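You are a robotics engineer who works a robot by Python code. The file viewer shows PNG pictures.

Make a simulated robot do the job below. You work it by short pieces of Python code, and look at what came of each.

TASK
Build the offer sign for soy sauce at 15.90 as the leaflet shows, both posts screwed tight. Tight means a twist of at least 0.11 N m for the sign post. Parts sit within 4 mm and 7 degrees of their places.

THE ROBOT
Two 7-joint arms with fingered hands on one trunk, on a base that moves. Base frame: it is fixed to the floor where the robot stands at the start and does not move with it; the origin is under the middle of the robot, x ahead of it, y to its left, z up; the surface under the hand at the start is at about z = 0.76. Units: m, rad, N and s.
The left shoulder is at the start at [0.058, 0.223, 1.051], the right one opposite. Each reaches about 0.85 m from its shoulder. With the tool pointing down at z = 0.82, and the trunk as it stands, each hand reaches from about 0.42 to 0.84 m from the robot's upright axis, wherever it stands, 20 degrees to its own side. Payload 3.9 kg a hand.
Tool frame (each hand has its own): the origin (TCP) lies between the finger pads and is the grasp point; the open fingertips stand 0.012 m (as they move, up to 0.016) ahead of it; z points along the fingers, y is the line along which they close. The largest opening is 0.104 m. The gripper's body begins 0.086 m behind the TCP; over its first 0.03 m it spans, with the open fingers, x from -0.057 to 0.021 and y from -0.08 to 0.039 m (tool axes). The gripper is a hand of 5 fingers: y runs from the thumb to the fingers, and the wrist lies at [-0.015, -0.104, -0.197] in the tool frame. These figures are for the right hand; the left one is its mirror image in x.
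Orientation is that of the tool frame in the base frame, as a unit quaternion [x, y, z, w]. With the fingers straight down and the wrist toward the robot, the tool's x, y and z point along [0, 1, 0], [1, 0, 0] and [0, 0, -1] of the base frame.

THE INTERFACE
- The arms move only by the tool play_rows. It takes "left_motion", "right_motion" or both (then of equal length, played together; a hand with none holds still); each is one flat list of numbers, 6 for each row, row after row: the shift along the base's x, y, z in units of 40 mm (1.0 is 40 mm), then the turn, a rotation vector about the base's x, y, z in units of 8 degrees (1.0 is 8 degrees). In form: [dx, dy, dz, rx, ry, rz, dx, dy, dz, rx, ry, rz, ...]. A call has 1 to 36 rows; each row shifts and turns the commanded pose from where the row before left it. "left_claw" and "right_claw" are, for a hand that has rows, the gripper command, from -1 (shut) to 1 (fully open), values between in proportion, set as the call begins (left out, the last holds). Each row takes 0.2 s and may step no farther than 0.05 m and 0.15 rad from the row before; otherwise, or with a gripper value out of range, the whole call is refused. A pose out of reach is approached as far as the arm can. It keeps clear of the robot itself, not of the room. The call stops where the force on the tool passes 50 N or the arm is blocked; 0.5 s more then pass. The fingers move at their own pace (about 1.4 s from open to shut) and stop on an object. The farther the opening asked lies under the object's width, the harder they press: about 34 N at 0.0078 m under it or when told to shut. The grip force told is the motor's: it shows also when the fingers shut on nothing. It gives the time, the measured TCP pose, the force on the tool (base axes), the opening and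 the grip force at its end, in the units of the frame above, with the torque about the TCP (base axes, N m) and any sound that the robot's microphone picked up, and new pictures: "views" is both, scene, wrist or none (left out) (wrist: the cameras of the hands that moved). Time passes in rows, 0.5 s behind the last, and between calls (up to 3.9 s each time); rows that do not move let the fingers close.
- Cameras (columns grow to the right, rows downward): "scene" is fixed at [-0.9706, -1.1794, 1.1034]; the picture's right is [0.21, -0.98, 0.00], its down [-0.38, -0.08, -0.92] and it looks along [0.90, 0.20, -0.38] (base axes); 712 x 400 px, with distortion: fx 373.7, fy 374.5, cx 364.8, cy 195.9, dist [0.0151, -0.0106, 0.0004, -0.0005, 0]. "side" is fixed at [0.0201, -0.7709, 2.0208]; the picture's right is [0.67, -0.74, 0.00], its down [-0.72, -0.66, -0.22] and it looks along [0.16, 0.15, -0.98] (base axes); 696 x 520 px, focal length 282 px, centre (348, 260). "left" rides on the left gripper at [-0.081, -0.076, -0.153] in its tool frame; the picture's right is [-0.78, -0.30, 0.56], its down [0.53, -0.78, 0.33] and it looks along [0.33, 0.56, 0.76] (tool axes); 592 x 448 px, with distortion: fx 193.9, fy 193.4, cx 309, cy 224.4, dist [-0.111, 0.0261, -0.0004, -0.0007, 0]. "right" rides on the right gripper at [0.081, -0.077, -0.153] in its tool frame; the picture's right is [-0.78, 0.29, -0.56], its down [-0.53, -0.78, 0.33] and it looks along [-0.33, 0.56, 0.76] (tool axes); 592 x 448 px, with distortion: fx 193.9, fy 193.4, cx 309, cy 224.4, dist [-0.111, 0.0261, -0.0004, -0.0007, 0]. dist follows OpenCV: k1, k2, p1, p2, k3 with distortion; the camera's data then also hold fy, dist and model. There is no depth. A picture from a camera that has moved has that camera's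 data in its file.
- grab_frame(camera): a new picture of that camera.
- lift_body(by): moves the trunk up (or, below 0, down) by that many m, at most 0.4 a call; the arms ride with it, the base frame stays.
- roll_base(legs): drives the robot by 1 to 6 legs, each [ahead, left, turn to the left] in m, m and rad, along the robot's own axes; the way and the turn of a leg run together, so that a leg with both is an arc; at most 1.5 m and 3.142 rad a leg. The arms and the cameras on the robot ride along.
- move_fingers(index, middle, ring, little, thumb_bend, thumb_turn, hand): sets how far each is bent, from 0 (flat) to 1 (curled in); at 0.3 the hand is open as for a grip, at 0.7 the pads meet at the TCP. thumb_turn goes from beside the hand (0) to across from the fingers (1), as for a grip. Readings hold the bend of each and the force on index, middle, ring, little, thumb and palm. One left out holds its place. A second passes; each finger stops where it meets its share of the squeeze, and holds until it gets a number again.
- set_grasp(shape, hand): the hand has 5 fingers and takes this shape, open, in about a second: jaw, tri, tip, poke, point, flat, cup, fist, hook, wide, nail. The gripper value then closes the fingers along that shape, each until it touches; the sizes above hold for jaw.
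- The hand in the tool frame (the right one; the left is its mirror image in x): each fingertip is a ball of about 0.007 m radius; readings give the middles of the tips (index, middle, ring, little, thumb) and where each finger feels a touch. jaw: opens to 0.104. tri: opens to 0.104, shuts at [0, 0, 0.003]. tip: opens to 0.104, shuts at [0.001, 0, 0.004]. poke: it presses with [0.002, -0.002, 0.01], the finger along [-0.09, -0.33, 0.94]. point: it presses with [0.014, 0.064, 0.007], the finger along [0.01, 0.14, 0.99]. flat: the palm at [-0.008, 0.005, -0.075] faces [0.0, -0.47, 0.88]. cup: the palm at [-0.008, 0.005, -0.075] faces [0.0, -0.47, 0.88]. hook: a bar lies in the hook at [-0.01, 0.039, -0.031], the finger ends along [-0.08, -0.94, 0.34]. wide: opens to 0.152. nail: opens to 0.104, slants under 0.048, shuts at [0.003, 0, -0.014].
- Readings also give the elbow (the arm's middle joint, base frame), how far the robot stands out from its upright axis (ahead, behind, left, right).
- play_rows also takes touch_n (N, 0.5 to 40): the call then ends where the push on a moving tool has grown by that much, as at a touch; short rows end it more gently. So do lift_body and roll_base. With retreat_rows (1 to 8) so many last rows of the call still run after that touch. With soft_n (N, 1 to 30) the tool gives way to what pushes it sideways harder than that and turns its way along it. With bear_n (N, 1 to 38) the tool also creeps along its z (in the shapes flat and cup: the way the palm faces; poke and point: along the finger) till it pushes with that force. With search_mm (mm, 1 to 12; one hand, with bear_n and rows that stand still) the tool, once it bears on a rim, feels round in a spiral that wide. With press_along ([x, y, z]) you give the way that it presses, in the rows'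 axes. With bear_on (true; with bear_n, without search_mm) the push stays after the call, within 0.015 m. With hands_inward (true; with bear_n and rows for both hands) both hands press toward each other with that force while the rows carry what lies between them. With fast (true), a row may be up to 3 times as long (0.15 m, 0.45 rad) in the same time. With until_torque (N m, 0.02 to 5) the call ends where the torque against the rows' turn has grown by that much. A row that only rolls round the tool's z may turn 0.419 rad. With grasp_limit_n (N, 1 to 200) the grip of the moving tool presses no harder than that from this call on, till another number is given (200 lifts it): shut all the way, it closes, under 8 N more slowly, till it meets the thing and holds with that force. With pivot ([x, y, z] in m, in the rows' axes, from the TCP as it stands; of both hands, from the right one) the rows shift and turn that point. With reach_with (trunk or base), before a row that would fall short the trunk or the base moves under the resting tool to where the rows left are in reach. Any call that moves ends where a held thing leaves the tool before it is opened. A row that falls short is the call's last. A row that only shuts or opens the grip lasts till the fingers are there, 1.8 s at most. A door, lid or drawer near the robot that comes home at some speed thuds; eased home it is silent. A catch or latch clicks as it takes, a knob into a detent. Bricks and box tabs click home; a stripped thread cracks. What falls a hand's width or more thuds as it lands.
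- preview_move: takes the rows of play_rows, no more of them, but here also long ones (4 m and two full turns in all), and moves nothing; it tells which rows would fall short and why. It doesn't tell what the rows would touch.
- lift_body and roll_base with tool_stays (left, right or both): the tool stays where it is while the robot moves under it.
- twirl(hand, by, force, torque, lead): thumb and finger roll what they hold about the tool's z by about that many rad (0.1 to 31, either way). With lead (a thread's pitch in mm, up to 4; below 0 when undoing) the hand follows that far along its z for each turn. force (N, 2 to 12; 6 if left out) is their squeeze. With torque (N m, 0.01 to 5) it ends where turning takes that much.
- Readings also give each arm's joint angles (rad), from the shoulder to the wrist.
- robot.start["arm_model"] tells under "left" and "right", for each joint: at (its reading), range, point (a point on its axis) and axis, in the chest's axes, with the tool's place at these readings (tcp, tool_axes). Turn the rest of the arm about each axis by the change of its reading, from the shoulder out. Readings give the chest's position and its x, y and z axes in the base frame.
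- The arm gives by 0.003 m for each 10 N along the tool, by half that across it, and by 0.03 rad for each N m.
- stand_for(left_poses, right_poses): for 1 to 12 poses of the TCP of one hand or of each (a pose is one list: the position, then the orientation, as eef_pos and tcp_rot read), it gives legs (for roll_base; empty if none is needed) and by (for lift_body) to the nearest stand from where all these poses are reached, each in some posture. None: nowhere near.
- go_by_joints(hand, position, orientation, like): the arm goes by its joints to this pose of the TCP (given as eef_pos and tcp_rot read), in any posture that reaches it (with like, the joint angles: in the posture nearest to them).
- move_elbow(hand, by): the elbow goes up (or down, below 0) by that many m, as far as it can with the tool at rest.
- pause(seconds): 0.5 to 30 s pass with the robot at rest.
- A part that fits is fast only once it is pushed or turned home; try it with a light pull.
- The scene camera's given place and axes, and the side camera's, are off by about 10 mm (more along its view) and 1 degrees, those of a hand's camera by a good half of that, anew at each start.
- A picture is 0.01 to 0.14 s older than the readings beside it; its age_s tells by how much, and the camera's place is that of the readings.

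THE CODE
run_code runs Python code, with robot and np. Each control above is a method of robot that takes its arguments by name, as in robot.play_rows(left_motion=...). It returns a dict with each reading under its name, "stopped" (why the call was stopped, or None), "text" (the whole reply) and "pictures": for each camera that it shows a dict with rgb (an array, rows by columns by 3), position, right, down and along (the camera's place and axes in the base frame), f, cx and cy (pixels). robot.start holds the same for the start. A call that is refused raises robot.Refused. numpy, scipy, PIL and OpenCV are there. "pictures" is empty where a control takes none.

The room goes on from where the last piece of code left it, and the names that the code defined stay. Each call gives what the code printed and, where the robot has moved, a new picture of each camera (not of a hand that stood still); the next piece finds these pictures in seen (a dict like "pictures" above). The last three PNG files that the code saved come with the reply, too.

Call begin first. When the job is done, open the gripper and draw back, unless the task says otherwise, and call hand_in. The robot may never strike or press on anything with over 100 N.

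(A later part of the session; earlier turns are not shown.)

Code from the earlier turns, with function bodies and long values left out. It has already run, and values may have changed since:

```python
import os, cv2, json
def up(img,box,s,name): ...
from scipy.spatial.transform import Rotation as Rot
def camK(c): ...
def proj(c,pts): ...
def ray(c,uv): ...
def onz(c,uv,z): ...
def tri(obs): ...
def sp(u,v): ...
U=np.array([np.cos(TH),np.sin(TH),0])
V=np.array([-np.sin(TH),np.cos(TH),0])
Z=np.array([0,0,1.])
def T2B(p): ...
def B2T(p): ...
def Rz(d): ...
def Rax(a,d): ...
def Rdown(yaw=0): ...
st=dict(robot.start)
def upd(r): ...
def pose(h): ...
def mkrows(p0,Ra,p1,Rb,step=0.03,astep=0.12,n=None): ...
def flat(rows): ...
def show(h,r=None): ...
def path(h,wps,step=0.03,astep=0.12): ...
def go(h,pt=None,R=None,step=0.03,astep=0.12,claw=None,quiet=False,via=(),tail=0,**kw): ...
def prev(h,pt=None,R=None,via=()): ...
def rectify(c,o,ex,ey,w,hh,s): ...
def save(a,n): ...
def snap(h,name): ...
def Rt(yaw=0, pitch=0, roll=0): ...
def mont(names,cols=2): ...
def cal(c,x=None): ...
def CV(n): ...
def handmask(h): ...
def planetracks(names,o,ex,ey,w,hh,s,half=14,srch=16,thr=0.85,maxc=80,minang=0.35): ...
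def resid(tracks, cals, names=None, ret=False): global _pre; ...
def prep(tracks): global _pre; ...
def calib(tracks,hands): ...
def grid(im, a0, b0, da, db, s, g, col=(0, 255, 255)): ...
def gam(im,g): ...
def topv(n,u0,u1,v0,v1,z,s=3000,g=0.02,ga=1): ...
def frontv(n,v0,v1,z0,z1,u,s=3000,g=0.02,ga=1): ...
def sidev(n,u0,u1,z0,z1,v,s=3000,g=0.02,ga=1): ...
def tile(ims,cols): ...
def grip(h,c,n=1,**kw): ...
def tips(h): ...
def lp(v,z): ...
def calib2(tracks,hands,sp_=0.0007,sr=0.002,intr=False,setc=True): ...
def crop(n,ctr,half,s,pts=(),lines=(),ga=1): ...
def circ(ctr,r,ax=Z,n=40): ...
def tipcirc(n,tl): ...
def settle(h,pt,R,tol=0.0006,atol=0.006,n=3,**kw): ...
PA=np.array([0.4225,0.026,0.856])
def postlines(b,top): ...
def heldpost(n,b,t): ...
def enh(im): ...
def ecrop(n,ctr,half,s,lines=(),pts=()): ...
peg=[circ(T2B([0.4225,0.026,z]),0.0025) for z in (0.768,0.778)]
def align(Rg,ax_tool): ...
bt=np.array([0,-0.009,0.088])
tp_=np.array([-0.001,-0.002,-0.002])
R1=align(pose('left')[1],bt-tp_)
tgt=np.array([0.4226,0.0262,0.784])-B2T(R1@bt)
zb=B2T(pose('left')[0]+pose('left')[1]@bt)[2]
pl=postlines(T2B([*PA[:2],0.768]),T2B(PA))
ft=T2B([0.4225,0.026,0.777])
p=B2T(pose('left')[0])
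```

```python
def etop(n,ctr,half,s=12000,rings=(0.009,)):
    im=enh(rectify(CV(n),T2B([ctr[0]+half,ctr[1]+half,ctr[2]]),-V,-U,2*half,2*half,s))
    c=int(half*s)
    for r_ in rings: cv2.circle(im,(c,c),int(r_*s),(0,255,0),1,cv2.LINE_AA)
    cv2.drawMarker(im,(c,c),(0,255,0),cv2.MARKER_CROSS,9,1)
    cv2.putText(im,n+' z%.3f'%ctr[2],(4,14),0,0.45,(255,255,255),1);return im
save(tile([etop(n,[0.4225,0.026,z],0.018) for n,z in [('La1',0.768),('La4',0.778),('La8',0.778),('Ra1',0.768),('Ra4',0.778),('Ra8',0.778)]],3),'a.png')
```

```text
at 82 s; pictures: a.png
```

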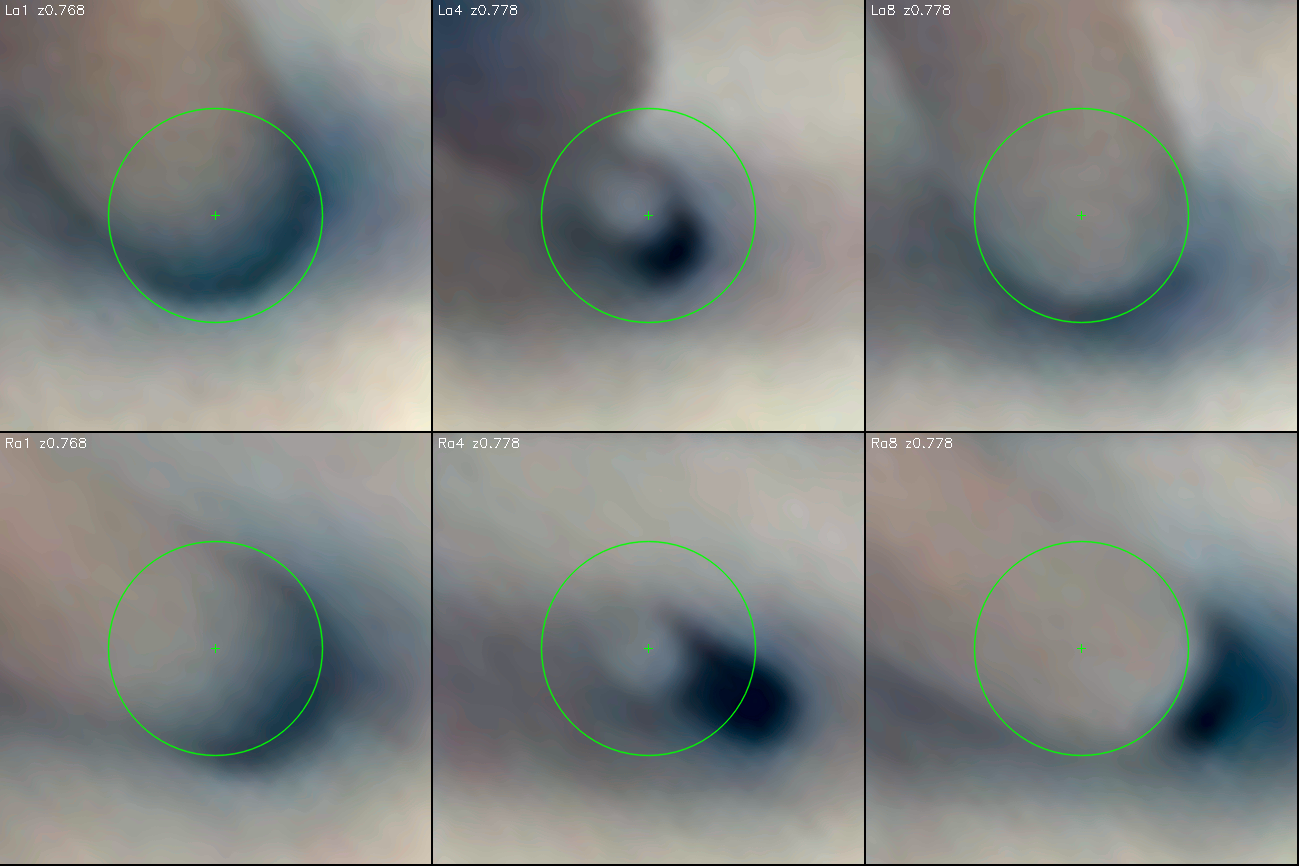

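```python
def rotrow(axT,deg): return [0,0,0]+list(T2B(axT)*deg/8)
rows=[]
for ax,d in [([0,-1,0],1),([0,-1,0],1),([0,1,0],1),([0,1,0],1),([1,0,0],1),([1,0,0],1),([-1,0,0],1),([-1,0,0],1),([-1,0,0],1),([-1,0,0],1),([1,0,0],1),([1,0,0],1)]: rows.append(rotrow(np.array(ax,float),d))
r=upd(robot.play_rows(left_motion=flat(rows),bear_n=4,press_along=[0,0,-1]))
show('left',r);tips('left');print(st['left_touch'],st['time_s']);print(r['text'][-400:])
snap('left','La9');snap('right','Ra9')
save(tile([crop(n,T2B([0.4225,0.026,0.83]),55,5,lines=pl) for n in ['La9','Ra9']],2),'a.png')
```

```text
left T [0.424  0.0257 0.8664] y [ 0.934 -0.348  0.081] z [ 0.072 -0.04  -0.997] F [-0.3 -0.6  2. ] M [-0.01 -0.    0.  ] gap 0.0101 gf 11.8 q [ 1.04  0.56 -1.3   2.14  0.48 -1.43  1.1 ] elb [0.27 0.38 1.  ]
left tip gap 0.0101 gf 11.8 ff [11.9, 0.0, 0.0, 0.0, 11.9, 0.0] tips [[-0.0014, 0.0109, 0.0036], [0.0081, -0.0029, -0.0569], [0.025, -0.0036, -0.0668], [0.0378, -0.0051, -0.071], [-0.0005, -0.0156, 0.004]]
[[-0.001, 0.0068, 0.0043], None, None, None, [0.0, -0.0106, 0.003]] 85.2
 2.316, 1.051, -1.21, 0.803]
right_elbow: [-0.1286, -0.5356, 1.1168]
left joints allow a turn about the tool's z of: [4.014, -1.745]
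trunk travel left (down, up): [-0.273, 0.118]
robot x, y, heading: [0.0007, -0.0002, -0.426]
stands out: [0.48, 0.382, 0.447, 0.612]
chest position: [-0.0133, 0.0045, 1.1593]
chest axes: [[0.9094, -0.4127, -0.0521], [0.4133, 0.9106, 0.0011], [0.047, -0.0225, 0.9986]]
at 85 s; pictures: scene, side, a.png
```

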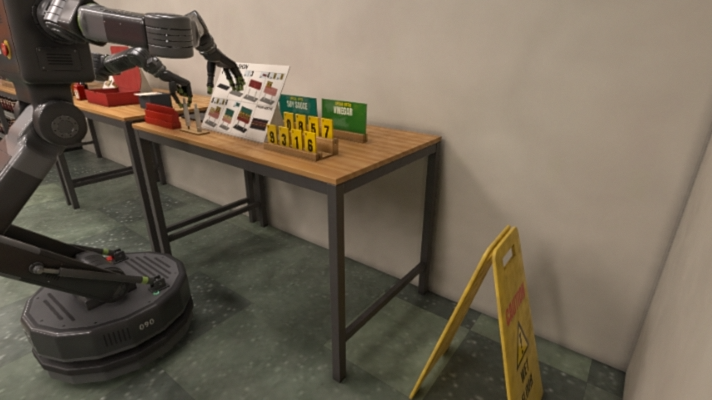

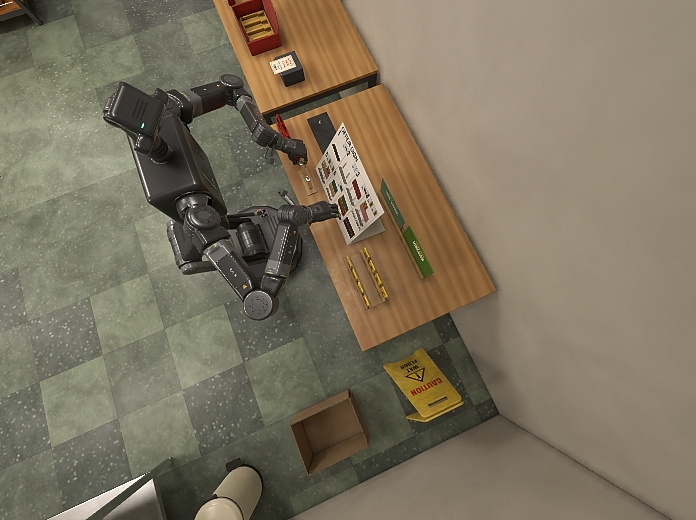

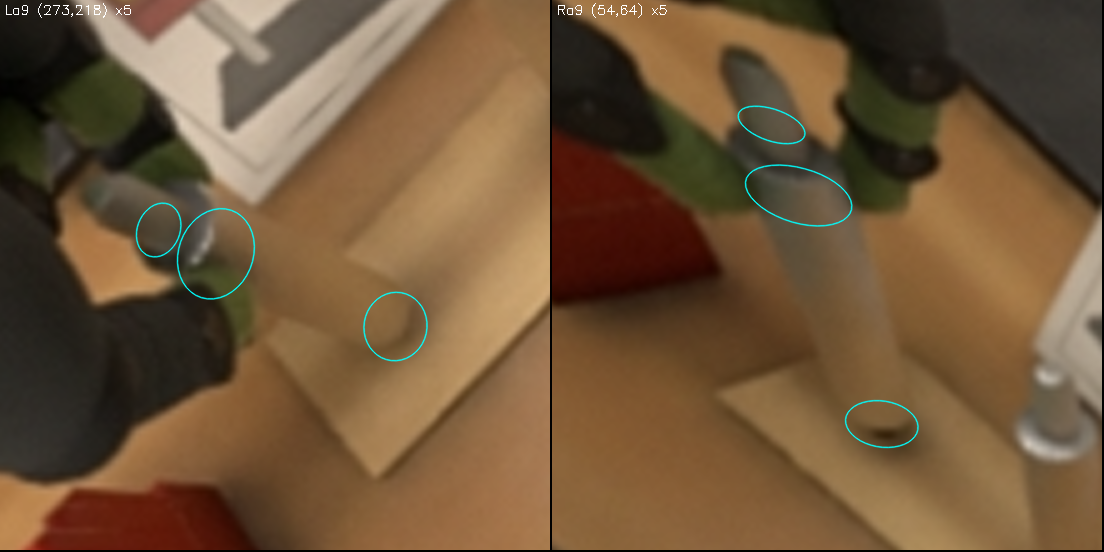

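```python
for i in range(4):
    r=upd(robot.play_rows(left_motion=[0,0,-0.05,0,0,0]+[0.]*12))
    show('left',r);print('  mean',B2T(st['left_mean force']).round(2),st['left_touch'],st['left_fingertips'][0],st['left_fingertips'][4])
    if st['left_mean force'][2]>11: break
snap('left','La9');snap('right','Ra9')
save(tile([crop(n,T2B([0.4225,0.026,0.83]),55,5,lines=pl) for n in ['La9','Ra9']],2),'a.png')
```

```text
left T [0.4244 0.0254 0.8661] y [ 0.934 -0.346  0.083] z [ 0.075 -0.037 -0.997] F [-0.7 -0.1  6.3] M [0.   0.   0.02] gap 0.0101 gf 12.1 q [ 1.04  0.56 -1.3   2.14  0.48 -1.42  1.1 ] elb [0.27 0.38 1.  ]
  mean [-0.31 -0.41  5.29] [[-0.001, 0.007, 0.004], None, None, None, [-0.0003, -0.0117, 0.0029]] [-0.0014, 0.0109, 0.0036] [-0.0005, -0.0156, 0.004]
left T [0.425  0.0243 0.8661] y [ 0.934 -0.348  0.086] z [ 0.076 -0.041 -0.996] F [ 0.7 -1.1  8.8] M [ 0.06  0.05 -0.01] gap 0.0115 gf 11.7 q [ 1.04  0.56 -1.3   2.14  0.47 -1.42  1.1 ] elb [0.27 0.38 1.  ]
  mean [ 0.5  -0.64  8.64] [[-0.0008, 0.0065, 0.0042], None, None, None, [0.0002, -0.0113, 0.0035]] [-0.0014, 0.0109, 0.0036] [0.0009, -0.0156, 0.002]
left T [0.4251 0.0247 0.8659] y [ 0.934 -0.348  0.086] z [ 0.076 -0.041 -0.996] F [-1.2 -0.3 10.3] M [-0.02  0.01 -0.02] gap 0.0116 gf 11.9 q [ 1.03  0.56 -1.3   2.14  0.47 -1.42  1.1 ] elb [0.27 0.38 1.  ]
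  mean [ 0.15 -0.7  10.86] [[-0.0008, 0.0058, 0.0041], None, None, None, [-0.0012, -0.0106, 0.0034]] [-0.0014, 0.0109, 0.0036] [0.0009, -0.0156, 0.002]
left T [0.4248 0.0226 0.8654] y [ 0.934 -0.345  0.09 ] z [ 0.081 -0.043 -0.996] F [ 0.4 -0.  14.5] M [-0.02  0.05  0.  ] gap 0.0119 gf 11.9 q [ 1.03  0.56 -1.3   2.14  0.46 -1.42  1.1 ] elb [0.27 0.38 1.  ]
  mean [ 0.3  -0.74 13.9 ] [[-0.001, 0.007, 0.0038], None, None, None, [-0.0019, -0.0093, 0.0027]] [-0.0014, 0.0109, 0.0036] [0.0001, -0.0144, 0.0024]
at 88 s; pictures: scene, side, a.png
```

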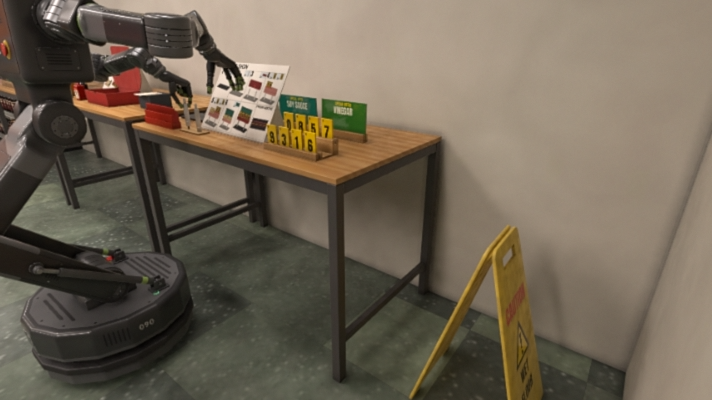

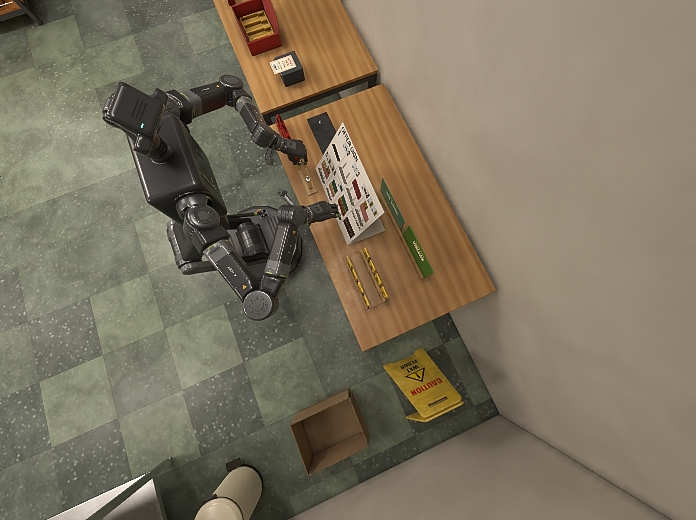

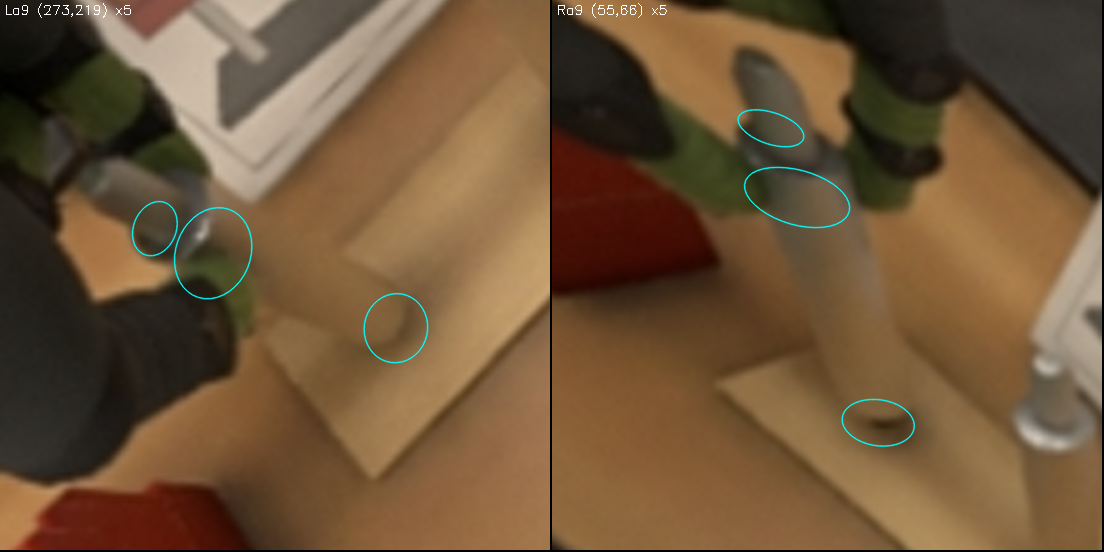

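```python
r=upd(robot.play_rows(left_motion=[0,0,0.1,0,0,0]*2+[0.]*12));show('left',r);print('  mean',B2T(st['left_mean force']).round(2))
r=upd(robot.play_rows(left_motion=[0.]*12,bear_n=4,search_mm=3,press_along=[0,0,-1]))
show('left',r);tips('left');print(st['left_touch'],st['time_s']);print([l for l in r['text'].split('\n') if not l.startswith(('right','left_','chest'))])
snap('left','La9');snap('right','Ra9')
save(tile([crop(n,T2B([0.4225,0.026,0.83]),55,5,lines=pl) for n in ['La9','Ra9']],2),'a.png')
```

```text
left T [0.4237 0.0252 0.8666] y [ 0.934 -0.346  0.083] z [ 0.075 -0.037 -0.997] F [ 0.7 -0.   2. ] M [ 0.02 -0.01 -0.03] gap 0.0114 gf 12.1 q [ 1.04  0.56 -1.3   2.14  0.48 -1.43  1.1 ] elb [0.27 0.38 1.  ]
  mean [ 0.56 -0.34  2.06]
left T [0.4252 0.0257 0.8531] y [ 0.935 -0.348  0.071] z [ 0.062 -0.036 -0.997] F [-0.2  0.   0.4] M [ 0.02 -0.01 -0.01] gap 0.0107 gf 11.6 q [ 1.01  0.56 -1.31  2.12  0.46 -1.4   1.09] elb [0.26 0.38 1.  ]
  STOPPED: stopped in row 2 (left hand): it sank and bears again, or is held from two sides; the commanded pose is now the measured one
left tip gap 0.0107 gf 11.6 ff [12.0, 0.1, 0.1, 0.0, 11.9, 0.0] tips [[-0.0014, 0.0109, 0.0036], [0.0081, -0.0029, -0.0569], [0.025, -0.0036, -0.0668], [0.0378, -0.0051, -0.071], [-0.0005, -0.0162, 0.0032]]
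[[-0.0013, 0.0064, 0.0038], None, None, None, [-0.001, -0.0103, 0.0031]] 93.0
['time_s: 93.0', "left joints allow a turn about the tool's z of: [4.014, -1.745]", 'the left tool went since the first touch: [0.0002, 0.0006, -0.0135]', 'trunk travel left (down, up): [-0.273, 0.118]', 'robot x, y, heading: [0.0007, -0.0002, -0.426]', 'stands out: [0.48, 0.382, 0.448, 0.612]', 'stopped in row 2 (left hand): it sank and bears again, or is held from two sides; the commanded pose is now the measured one']
at 93 s; pictures: scene, left, side, a.png
```

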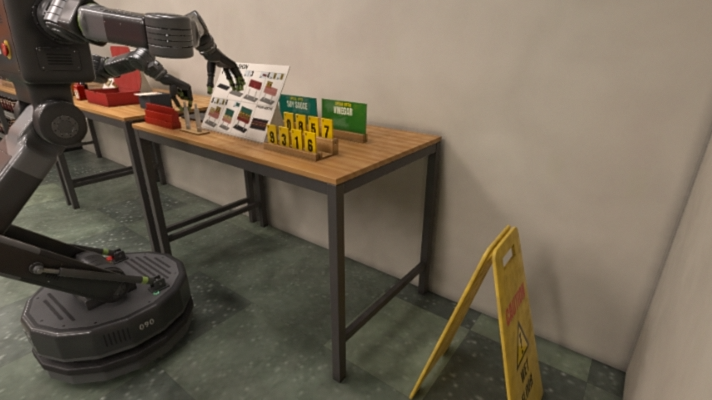

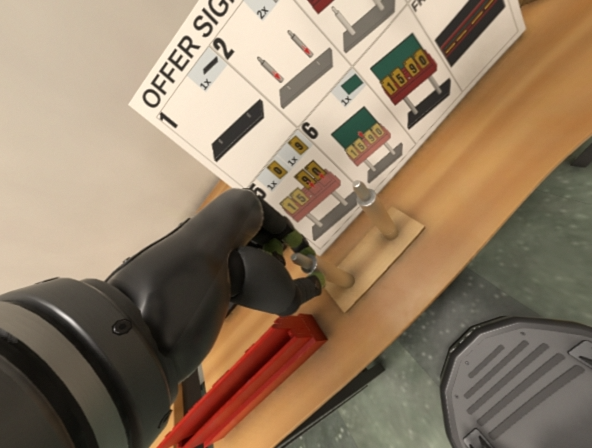

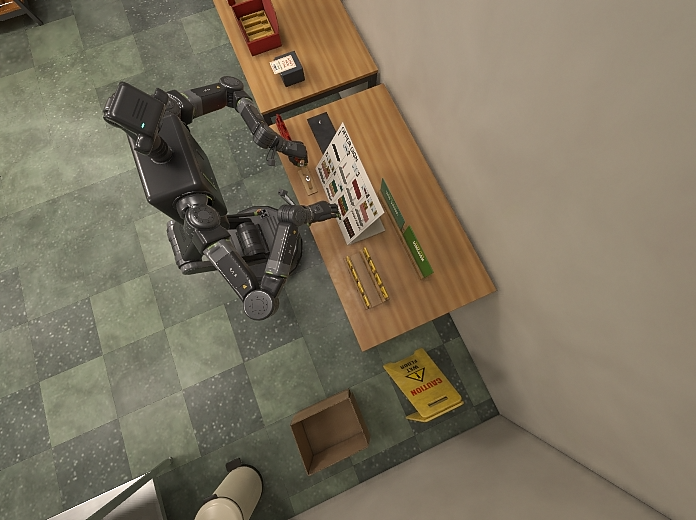

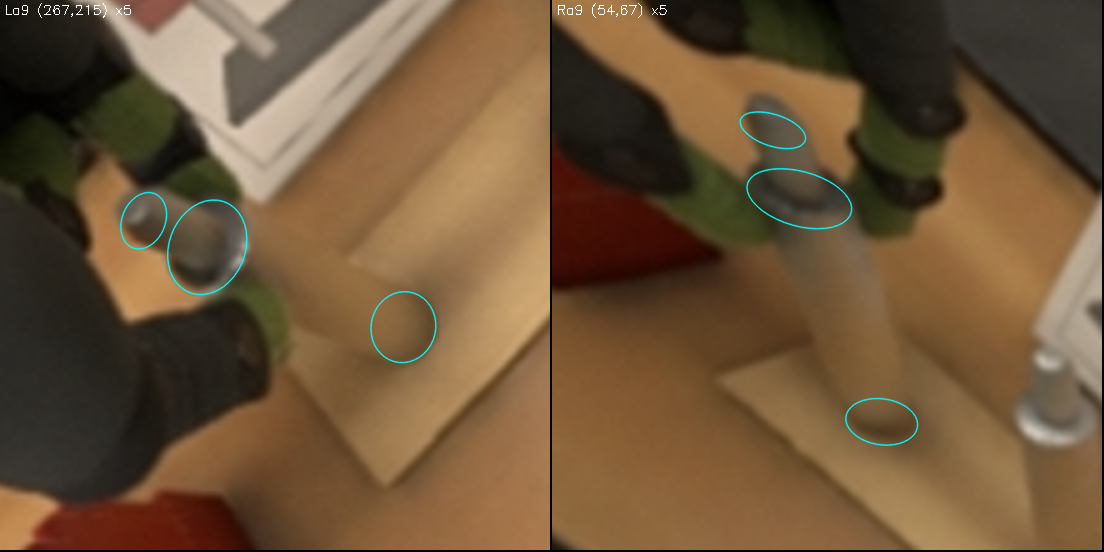

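```python
grip('left',-0.4,5);tips('left')
Rg=Rt(-20,2)
g=np.array([0.4226,0.0262,0.8435])+B2T(Rg@np.array([0.0003,0.0022,0]));print(g)
go('left',g,Rg,step=0.004,touch_n=3)
settle('left',g,Rg)
r=grip('left',-1,10,grasp_limit_n=12);show('left',r);tips('left');print(st['left_touch'])
snap('left','La2');snap('right','Ra2')
for i in range(5):
    r=upd(robot.play_rows(left_motion=[0,0,0.08,0,0,0]+[0.]*12))
    print(B2T(st['left_eef_pos']),'mean',B2T(st['left_mean force']).round(2),st['left_touch'][0],st['left_touch'][4])
    if abs(st['left_mean force'][2])>4: break
snap('left','La3');snap('right','Ra3')
dz=B2T(st['left_eef_pos'])[2]-g[2]
save(tile([crop(n,T2B([0.4225,0.026,0.83]),55,5,lines=[l+[0,0,d] for l in pl]) for n,d in [('La2',0),('Ra2',0),('La3',dz),('Ra3',dz)]],2),'a.png')
```

```text
left tip gap 0.0318 gf 0.1 ff [0.0, 0.0, 0.0, 0.0, 0.1, 0.0] tips [[-0.0005, 0.0232, 0.0039], [0.0089, -0.0043, -0.0481], [0.0255, -0.0065, -0.0551], [0.0363, -0.0075, -0.0615], [-0.0003, -0.0239, 0.0027]]
[0.4248 0.0257 0.8436]
left T [0.4254 0.0261 0.8439] y [ 0.937 -0.346  0.039] z [ 0.037 -0.013 -0.999] F [ 0.1  0.5 -1.4] M [-0.03 -0.   -0.01] gap 0.0318 gf 0.1 q [ 1.01  0.54 -1.32  2.09  0.47 -1.42  1.08] elb [0.27 0.37 0.99]
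left T [0.4243 0.0262 0.8447] y [ 0.938 -0.346  0.033] z [ 0.03  -0.015 -0.999] F [ 0.9 -0.   0.8] M [0.05 0.02 0.02] gap 0.0318 gf 0.0 q [ 1.01  0.54 -1.31  2.09  0.48 -1.42  1.08] elb [0.27 0.37 0.99]
left T [0.4245 0.0263 0.8449] y [ 0.938 -0.346  0.033] z [ 0.03  -0.015 -0.999] F [-0.1 -0.2  1.2] M [-0.03 -0.06  0.  ] gap 0.0104 gf 5.6 q [ 1.01  0.54 -1.31  2.09  0.48 -1.42  1.08] elb [0.27 0.37 0.99]
left tip gap 0.0104 gf 5.6 ff [5.4, 0.1, 0.0, 0.0, 5.5, 0.0] tips [[0.0013, 0.0125, 0.0039], [0.0073, -0.0034, -0.058], [0.0249, -0.0048, -0.0649], [0.037, -0.007, -0.0705], [0.0004, -0.0158, 0.0037]]
[[-0.0002, 0.0082, 0.0035], None, None, None, [0.0005, -0.0086, 0.0024]]
[0.4233 0.0247 0.8483] mean [ 0.21 -0.25 -0.67] [-0.0008, 0.0086, 0.0036] [-0.0009, -0.0093, 0.0034]
[0.4246 0.0246 0.8498] mean [ 0.1   0.21 -1.01] [-0.0009, 0.008, 0.0037] [-0.0014, -0.0095, 0.0024]
[0.4237 0.0261 0.8538] mean [ 0.19  0.1  -0.62] [-0.0019, 0.0085, 0.0043] [-0.001, -0.0092, 0.0027]
[0.4241 0.0258 0.8579] mean [ 0.22 -0.02 -0.24] [-0.0027, 0.0074, 0.0038] [-0.0008, -0.0093, 0.0032]
[0.4235 0.0251 0.8616] mean [ 0.43 -0.07 -0.43] [-0.0022, 0.0081, 0.0047] [-0.0002, -0.0083, 0.0028]
at 104 s; pictures: scene, left, side, a.png
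```

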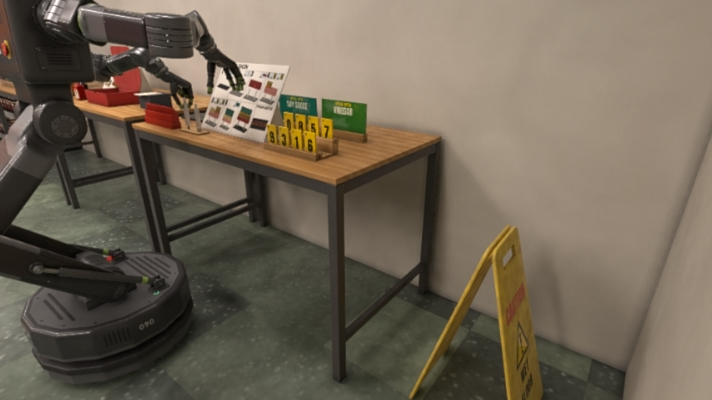

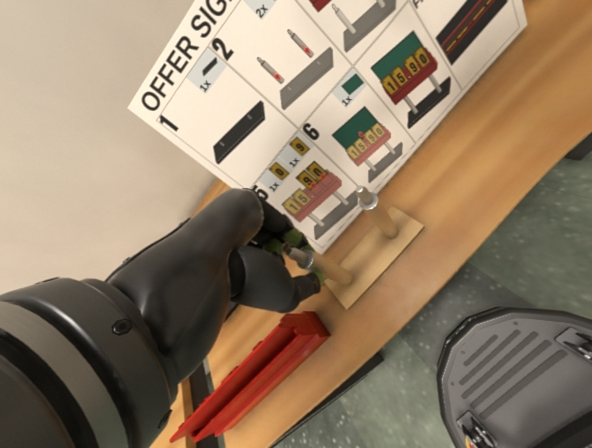

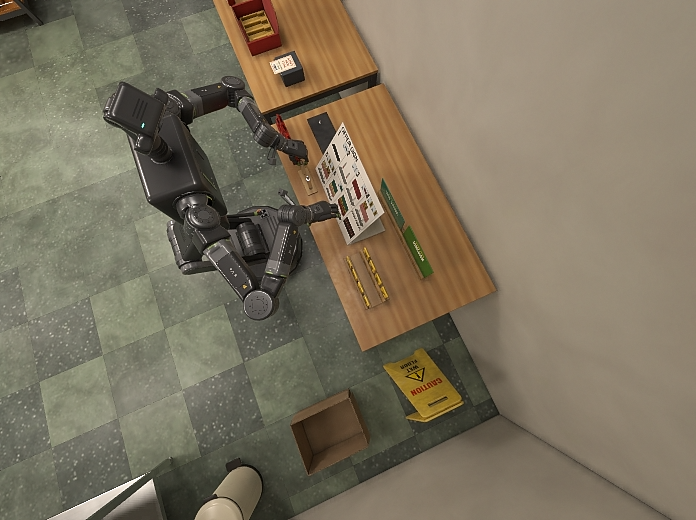

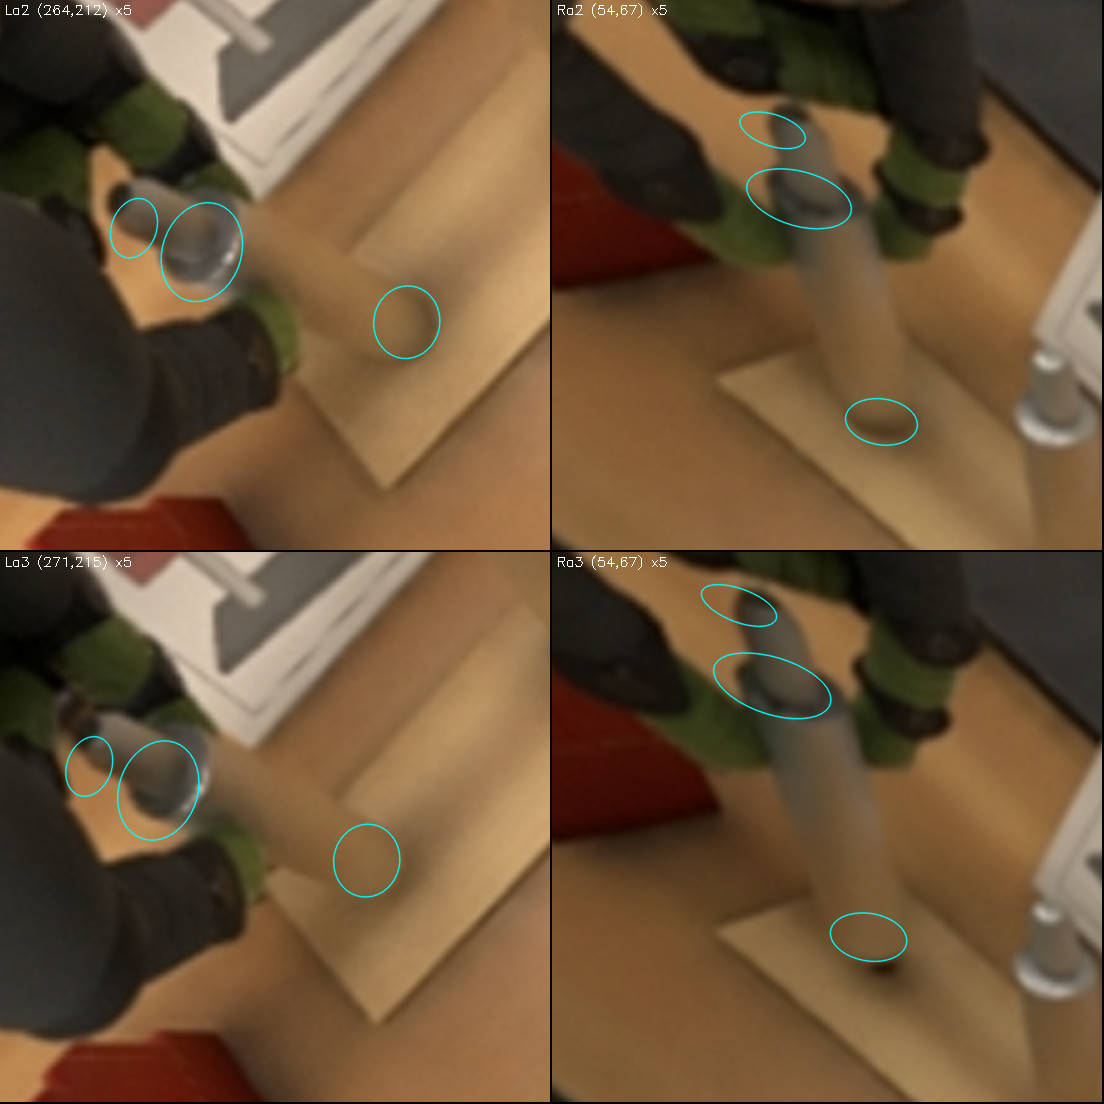

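```python
SR=np.array([0.6005,0.1148,0.773]);SL=np.array([0.602,0.2545,0.773])
Rg=Rt(-20,2)
r=go('left',[0.603,0.114,0.895],Rg,via=[([0.4245,0.028,0.93],None),([0.47,0.11,0.935],None),([0.60,0.114,0.925],None)],step=0.025);tips('left');print(st['left_touch'])
snap('left','Lb1')
go('right',[0.42,-0.13,0.94],Rt(0))
snap('left','Lb2');snap('right','Rb2');tips('left');print(st['left_touch'])
def studlines(S): return [circ(T2B(S),0.003),circ(T2B(S+[0,0,0.02]),0.003)]
hl=heldpost('Lb2',[-0.001,-0.005,0.079],[-0.001,0.0005,-0.009])
save(tile([crop(n,hl[0].mean(0)+[0,0,0.03],50,6,lines=hl+studlines(SR),ga=0.7) for n in ['Lb1','Lb2','Rb2']],2),'a.png')
```

```text
left T [0.605  0.1146 0.8944] y [ 0.941 -0.336  0.032] z [ 0.031 -0.007 -0.999] F [-0.5 -0.2 -0.9] M [ 0.02  0.02 -0.01] gap 0.011 gf 5.3 q [ 1.19  0.55 -1.12  1.52  0.85 -1.16  0.55] elb [0.29 0.38 1.05]
left tip gap 0.011 gf 5.3 ff [4.7, 0.0, 0.1, 0.0, 5.1, 0.1] tips [[-0.0013, 0.0133, 0.0029], [0.0086, -0.0028, -0.0582], [0.0247, -0.0035, -0.0655], [0.037, -0.007, -0.0705], [-0.0011, -0.0146, 0.0026]]
[[-0.0024, 0.0078, 0.0045], None, None, None, [-0.0012, -0.0087, 0.0024]]
right T [ 0.4211 -0.1284  0.9381] y [ 1.    -0.001 -0.006] z [-0.006  0.002 -1.   ] F [0.8 0.6 0.4] M [ 0.02  0.02 -0.03] gap 0.1037 gf 0.1 q [ 1.14  0.72 -1.11  2.27  0.72 -1.75  1.27] elb [ 0.25 -0.42  1.05]
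left tip gap 0.011 gf 5.2 ff [4.7, 0.0, 0.0, 0.0, 4.9, 0.0] tips [[-0.0013, 0.0133, 0.0029], [0.0086, -0.0028, -0.0582], [0.0247, -0.0035, -0.0655], [0.037, -0.007, -0.0705], [-0.0011, -0.0146, 0.0026]]
[[-0.0017, 0.0079, 0.0046], None, None, None, [-0.0015, -0.0092, 0.0036]]
at 110 s; pictures: scene, right, left, side, a.png
```

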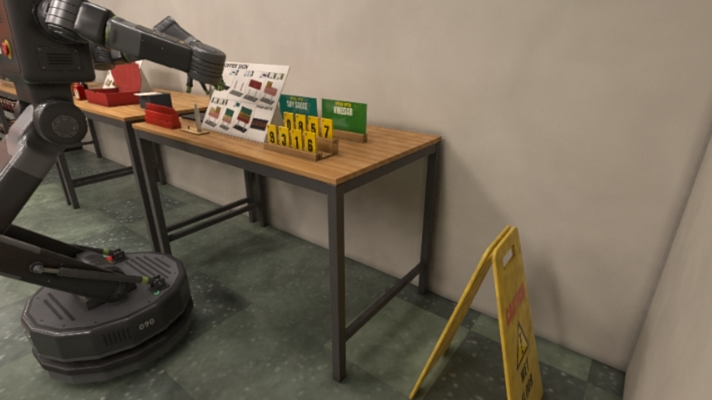

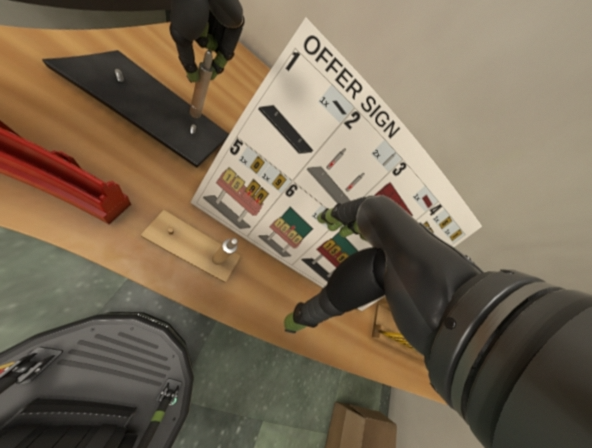

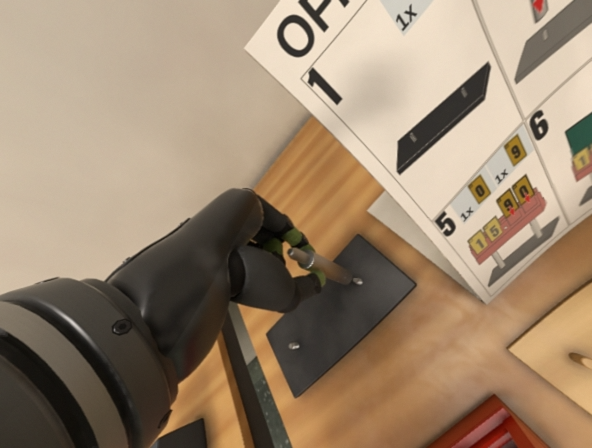

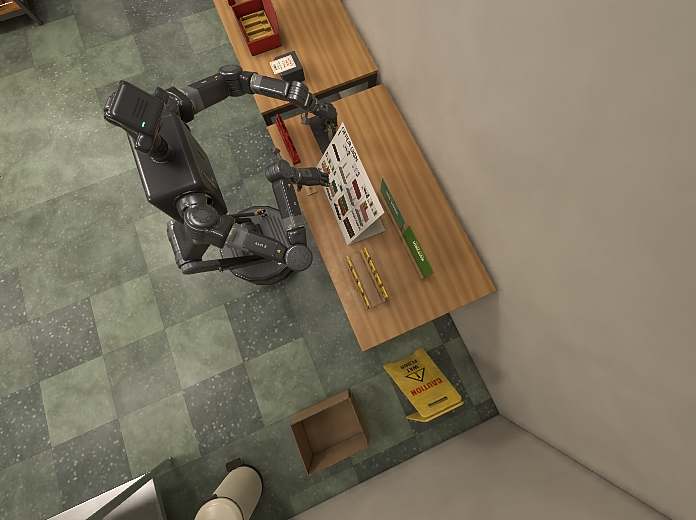

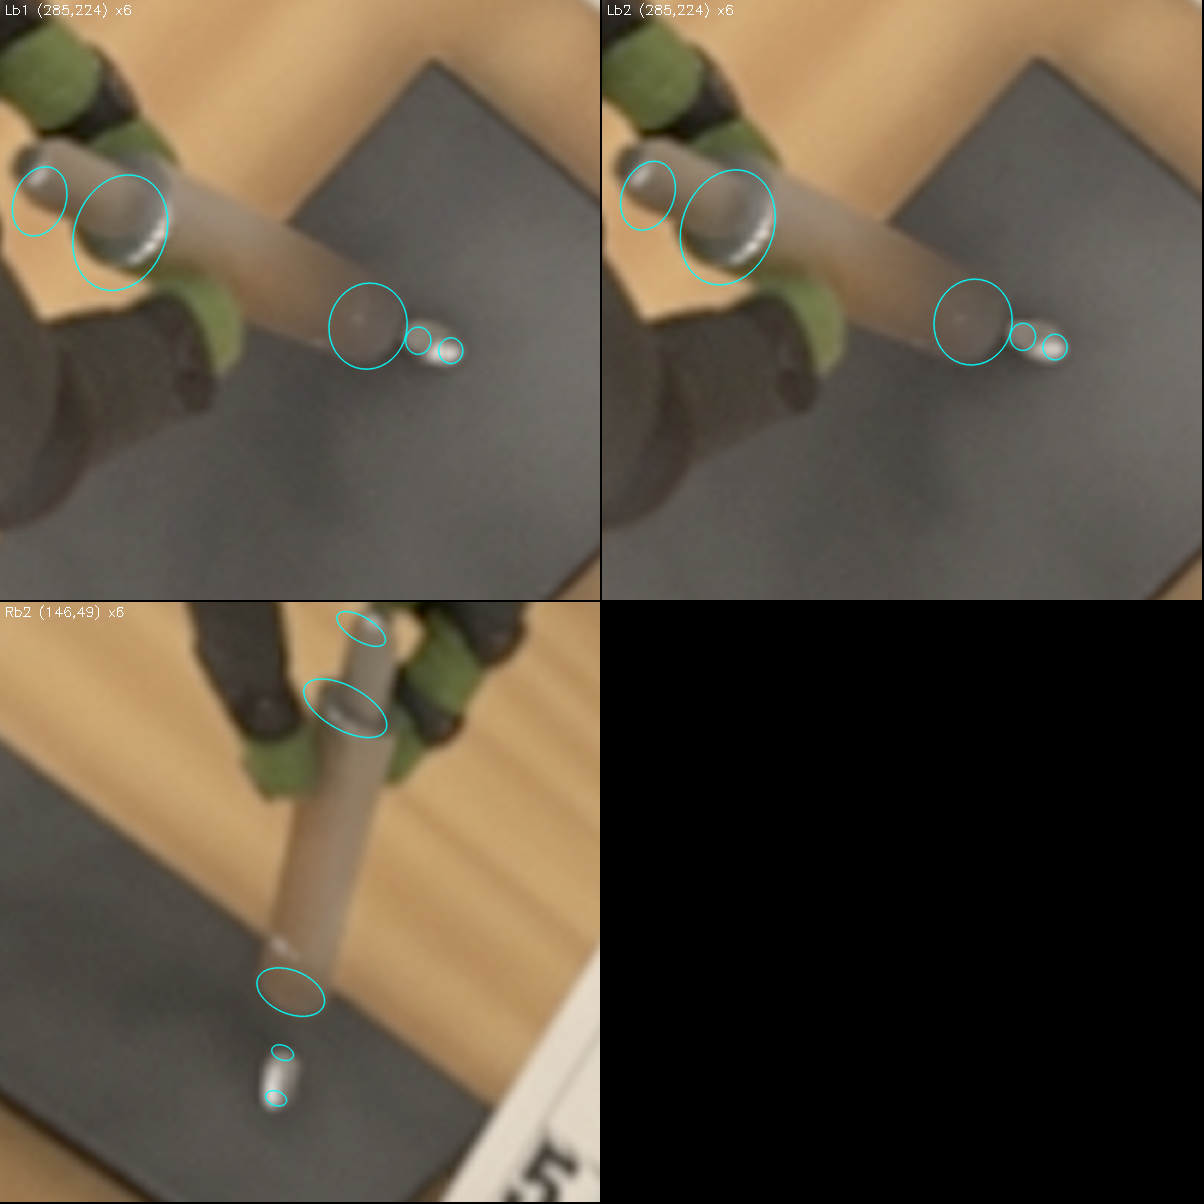

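```python
bt=np.array([-0.001,-0.0048,0.079]);tp_=np.array([-0.002,0.0017,-0.009])
R1=align(Rt(-20),bt-tp_)
tgt=SR+[0,0,0.025]-B2T(R1@bt)
go('left',tgt,R1,step=0.01);settle('left',tgt,R1)
snap('left','Lb3');snap('right','Rb3');print(st['left_touch'])
hl=postlines(T2B(SR+[0,0,0.025]),T2B(SR+[0,0,0.113]))
save(tile([crop(n,hl[0].mean(0)+[0,0,0.03],45,7,lines=hl+studlines(SR),ga=0.7) for n in ['Lb3','Rb3']],2),'a.png')
save(tile([etop(n,SR+[0,0,0.025],0.022) for n in ['Lb3','Rb3']],2),'b.png')
```

```text
left T [0.5984 0.115  0.8792] y [ 0.936 -0.344  0.073] z [ 0.065 -0.036 -0.997] F [-0.7 -0.2 -0.7] M [0.   0.   0.01] gap 0.011 gf 5.8 q [ 1.13  0.58 -1.12  1.56  0.8  -1.08  0.57] elb [0.28 0.39 1.03]
left T [0.6018 0.118  0.8774] y [ 0.939 -0.336  0.077] z [ 0.071 -0.033 -0.997] F [ 1.2 -0.7 -0.2] M [-0.01  0.01 -0.04] gap 0.011 gf 5.5 q [ 1.13  0.58 -1.12  1.56  0.79 -1.09  0.57] elb [0.29 0.39 1.03]
[[-0.001, 0.0081, 0.0045], None, None, None, [-0.0015, -0.0091, 0.003]]
at 113 s; pictures: scene, left, side, a.png, b.png
```

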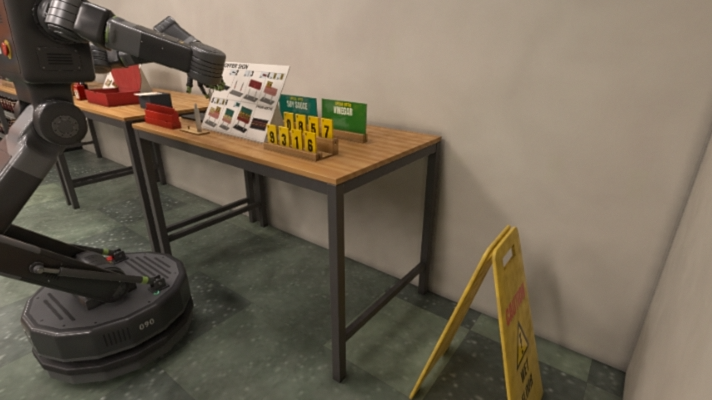

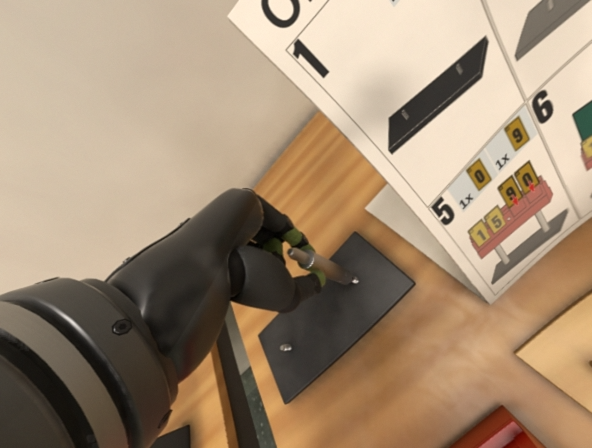

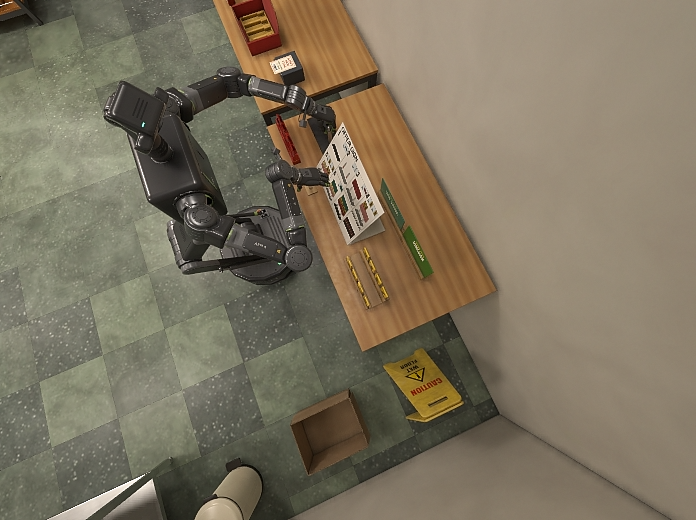

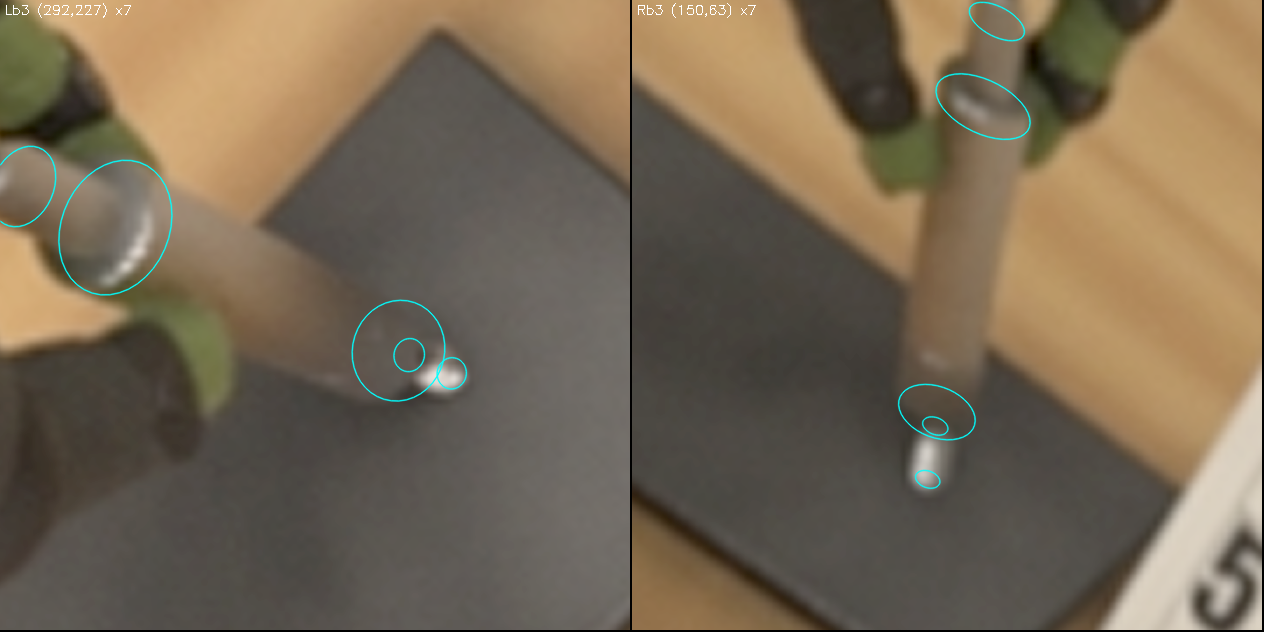

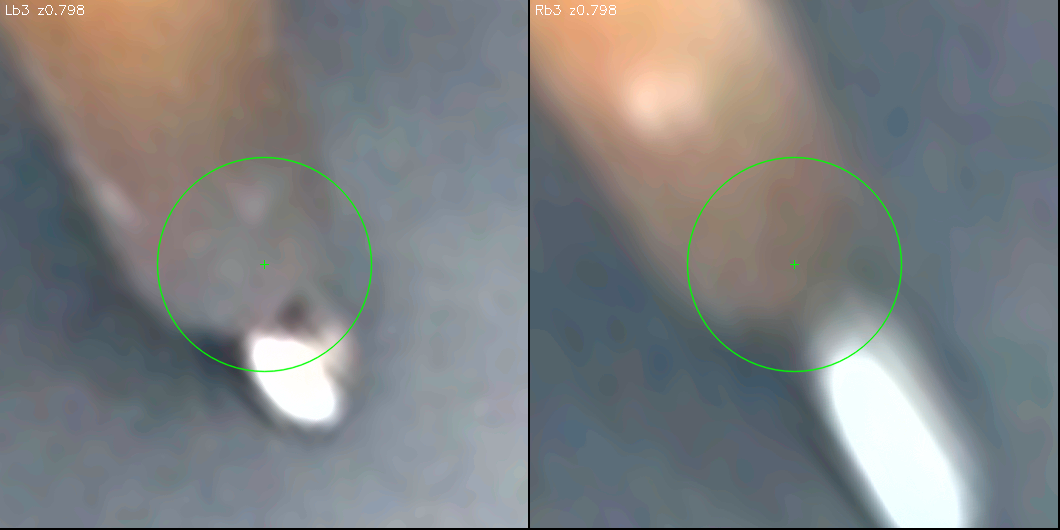

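```python
print(tgt)
p=B2T(pose('left')[0])
go('left',p+[-0.0003,-0.0015,0],None)
p=B2T(pose('left')[0])
r=go('left',p+[0,0,-0.02],None,step=0.002,touch_n=2.5);tips('left');print(st['left_touch'])
snap('left','Lb4');snap('right','Rb4')
fz=B2T(pose('left')[0]+pose('left')[1]@bt);print('foot',fz)
hl=postlines(T2B([*SR[:2],fz[2]]),T2B([*SR[:2],fz[2]+0.088]))
save(tile([crop(n,hl[0].mean(0)+[0,0,0.04],45,7,lines=hl+studlines(SR),ga=0.7) for n in ['Lb4','Rb4']],2),'a.png')
save(tile([etop(n,[*SR[:2],fz[2]],0.022) for n in ['Lb4','Rb4']],2),'b.png')
```

```text
[0.6002 0.1169 0.8771]
left T [0.6002 0.1167 0.8777] y [ 0.939 -0.336  0.077] z [ 0.071 -0.033 -0.997] F [-0.1 -0.5 -0.8] M [-0.02  0.02  0.  ] gap 0.011 gf 5.4 q [ 1.13  0.58 -1.12  1.56  0.79 -1.09  0.58] elb [0.28 0.39 1.03]
left T [0.5997 0.1158 0.8588] y [ 0.939 -0.334  0.076] z [ 0.071 -0.03  -0.997] F [ 0.6 -0.7 -1.5] M [-0.01 -0.01  0.02] gap 0.0115 gf 5.3 q [ 1.11  0.58 -1.15  1.54  0.77 -1.04  0.59] elb [0.28 0.39 1.03]
left tip gap 0.0115 gf 5.3 ff [5.3, 0.1, 0.1, 0.0, 5.5, 0.0] tips [[-0.0012, 0.0123, 0.0049], [0.0086, -0.0028, -0.0582], [0.0247, -0.0035, -0.0655], [0.037, -0.007, -0.0705], [-0.0006, -0.0141, 0.0025]]
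[[-0.0017, 0.0076, 0.0042], None, None, None, [-0.001, -0.0101, 0.0027]]
foot [0.6005 0.1141 0.7797]
at 116 s; pictures: scene, left, side, a.png, b.png
```

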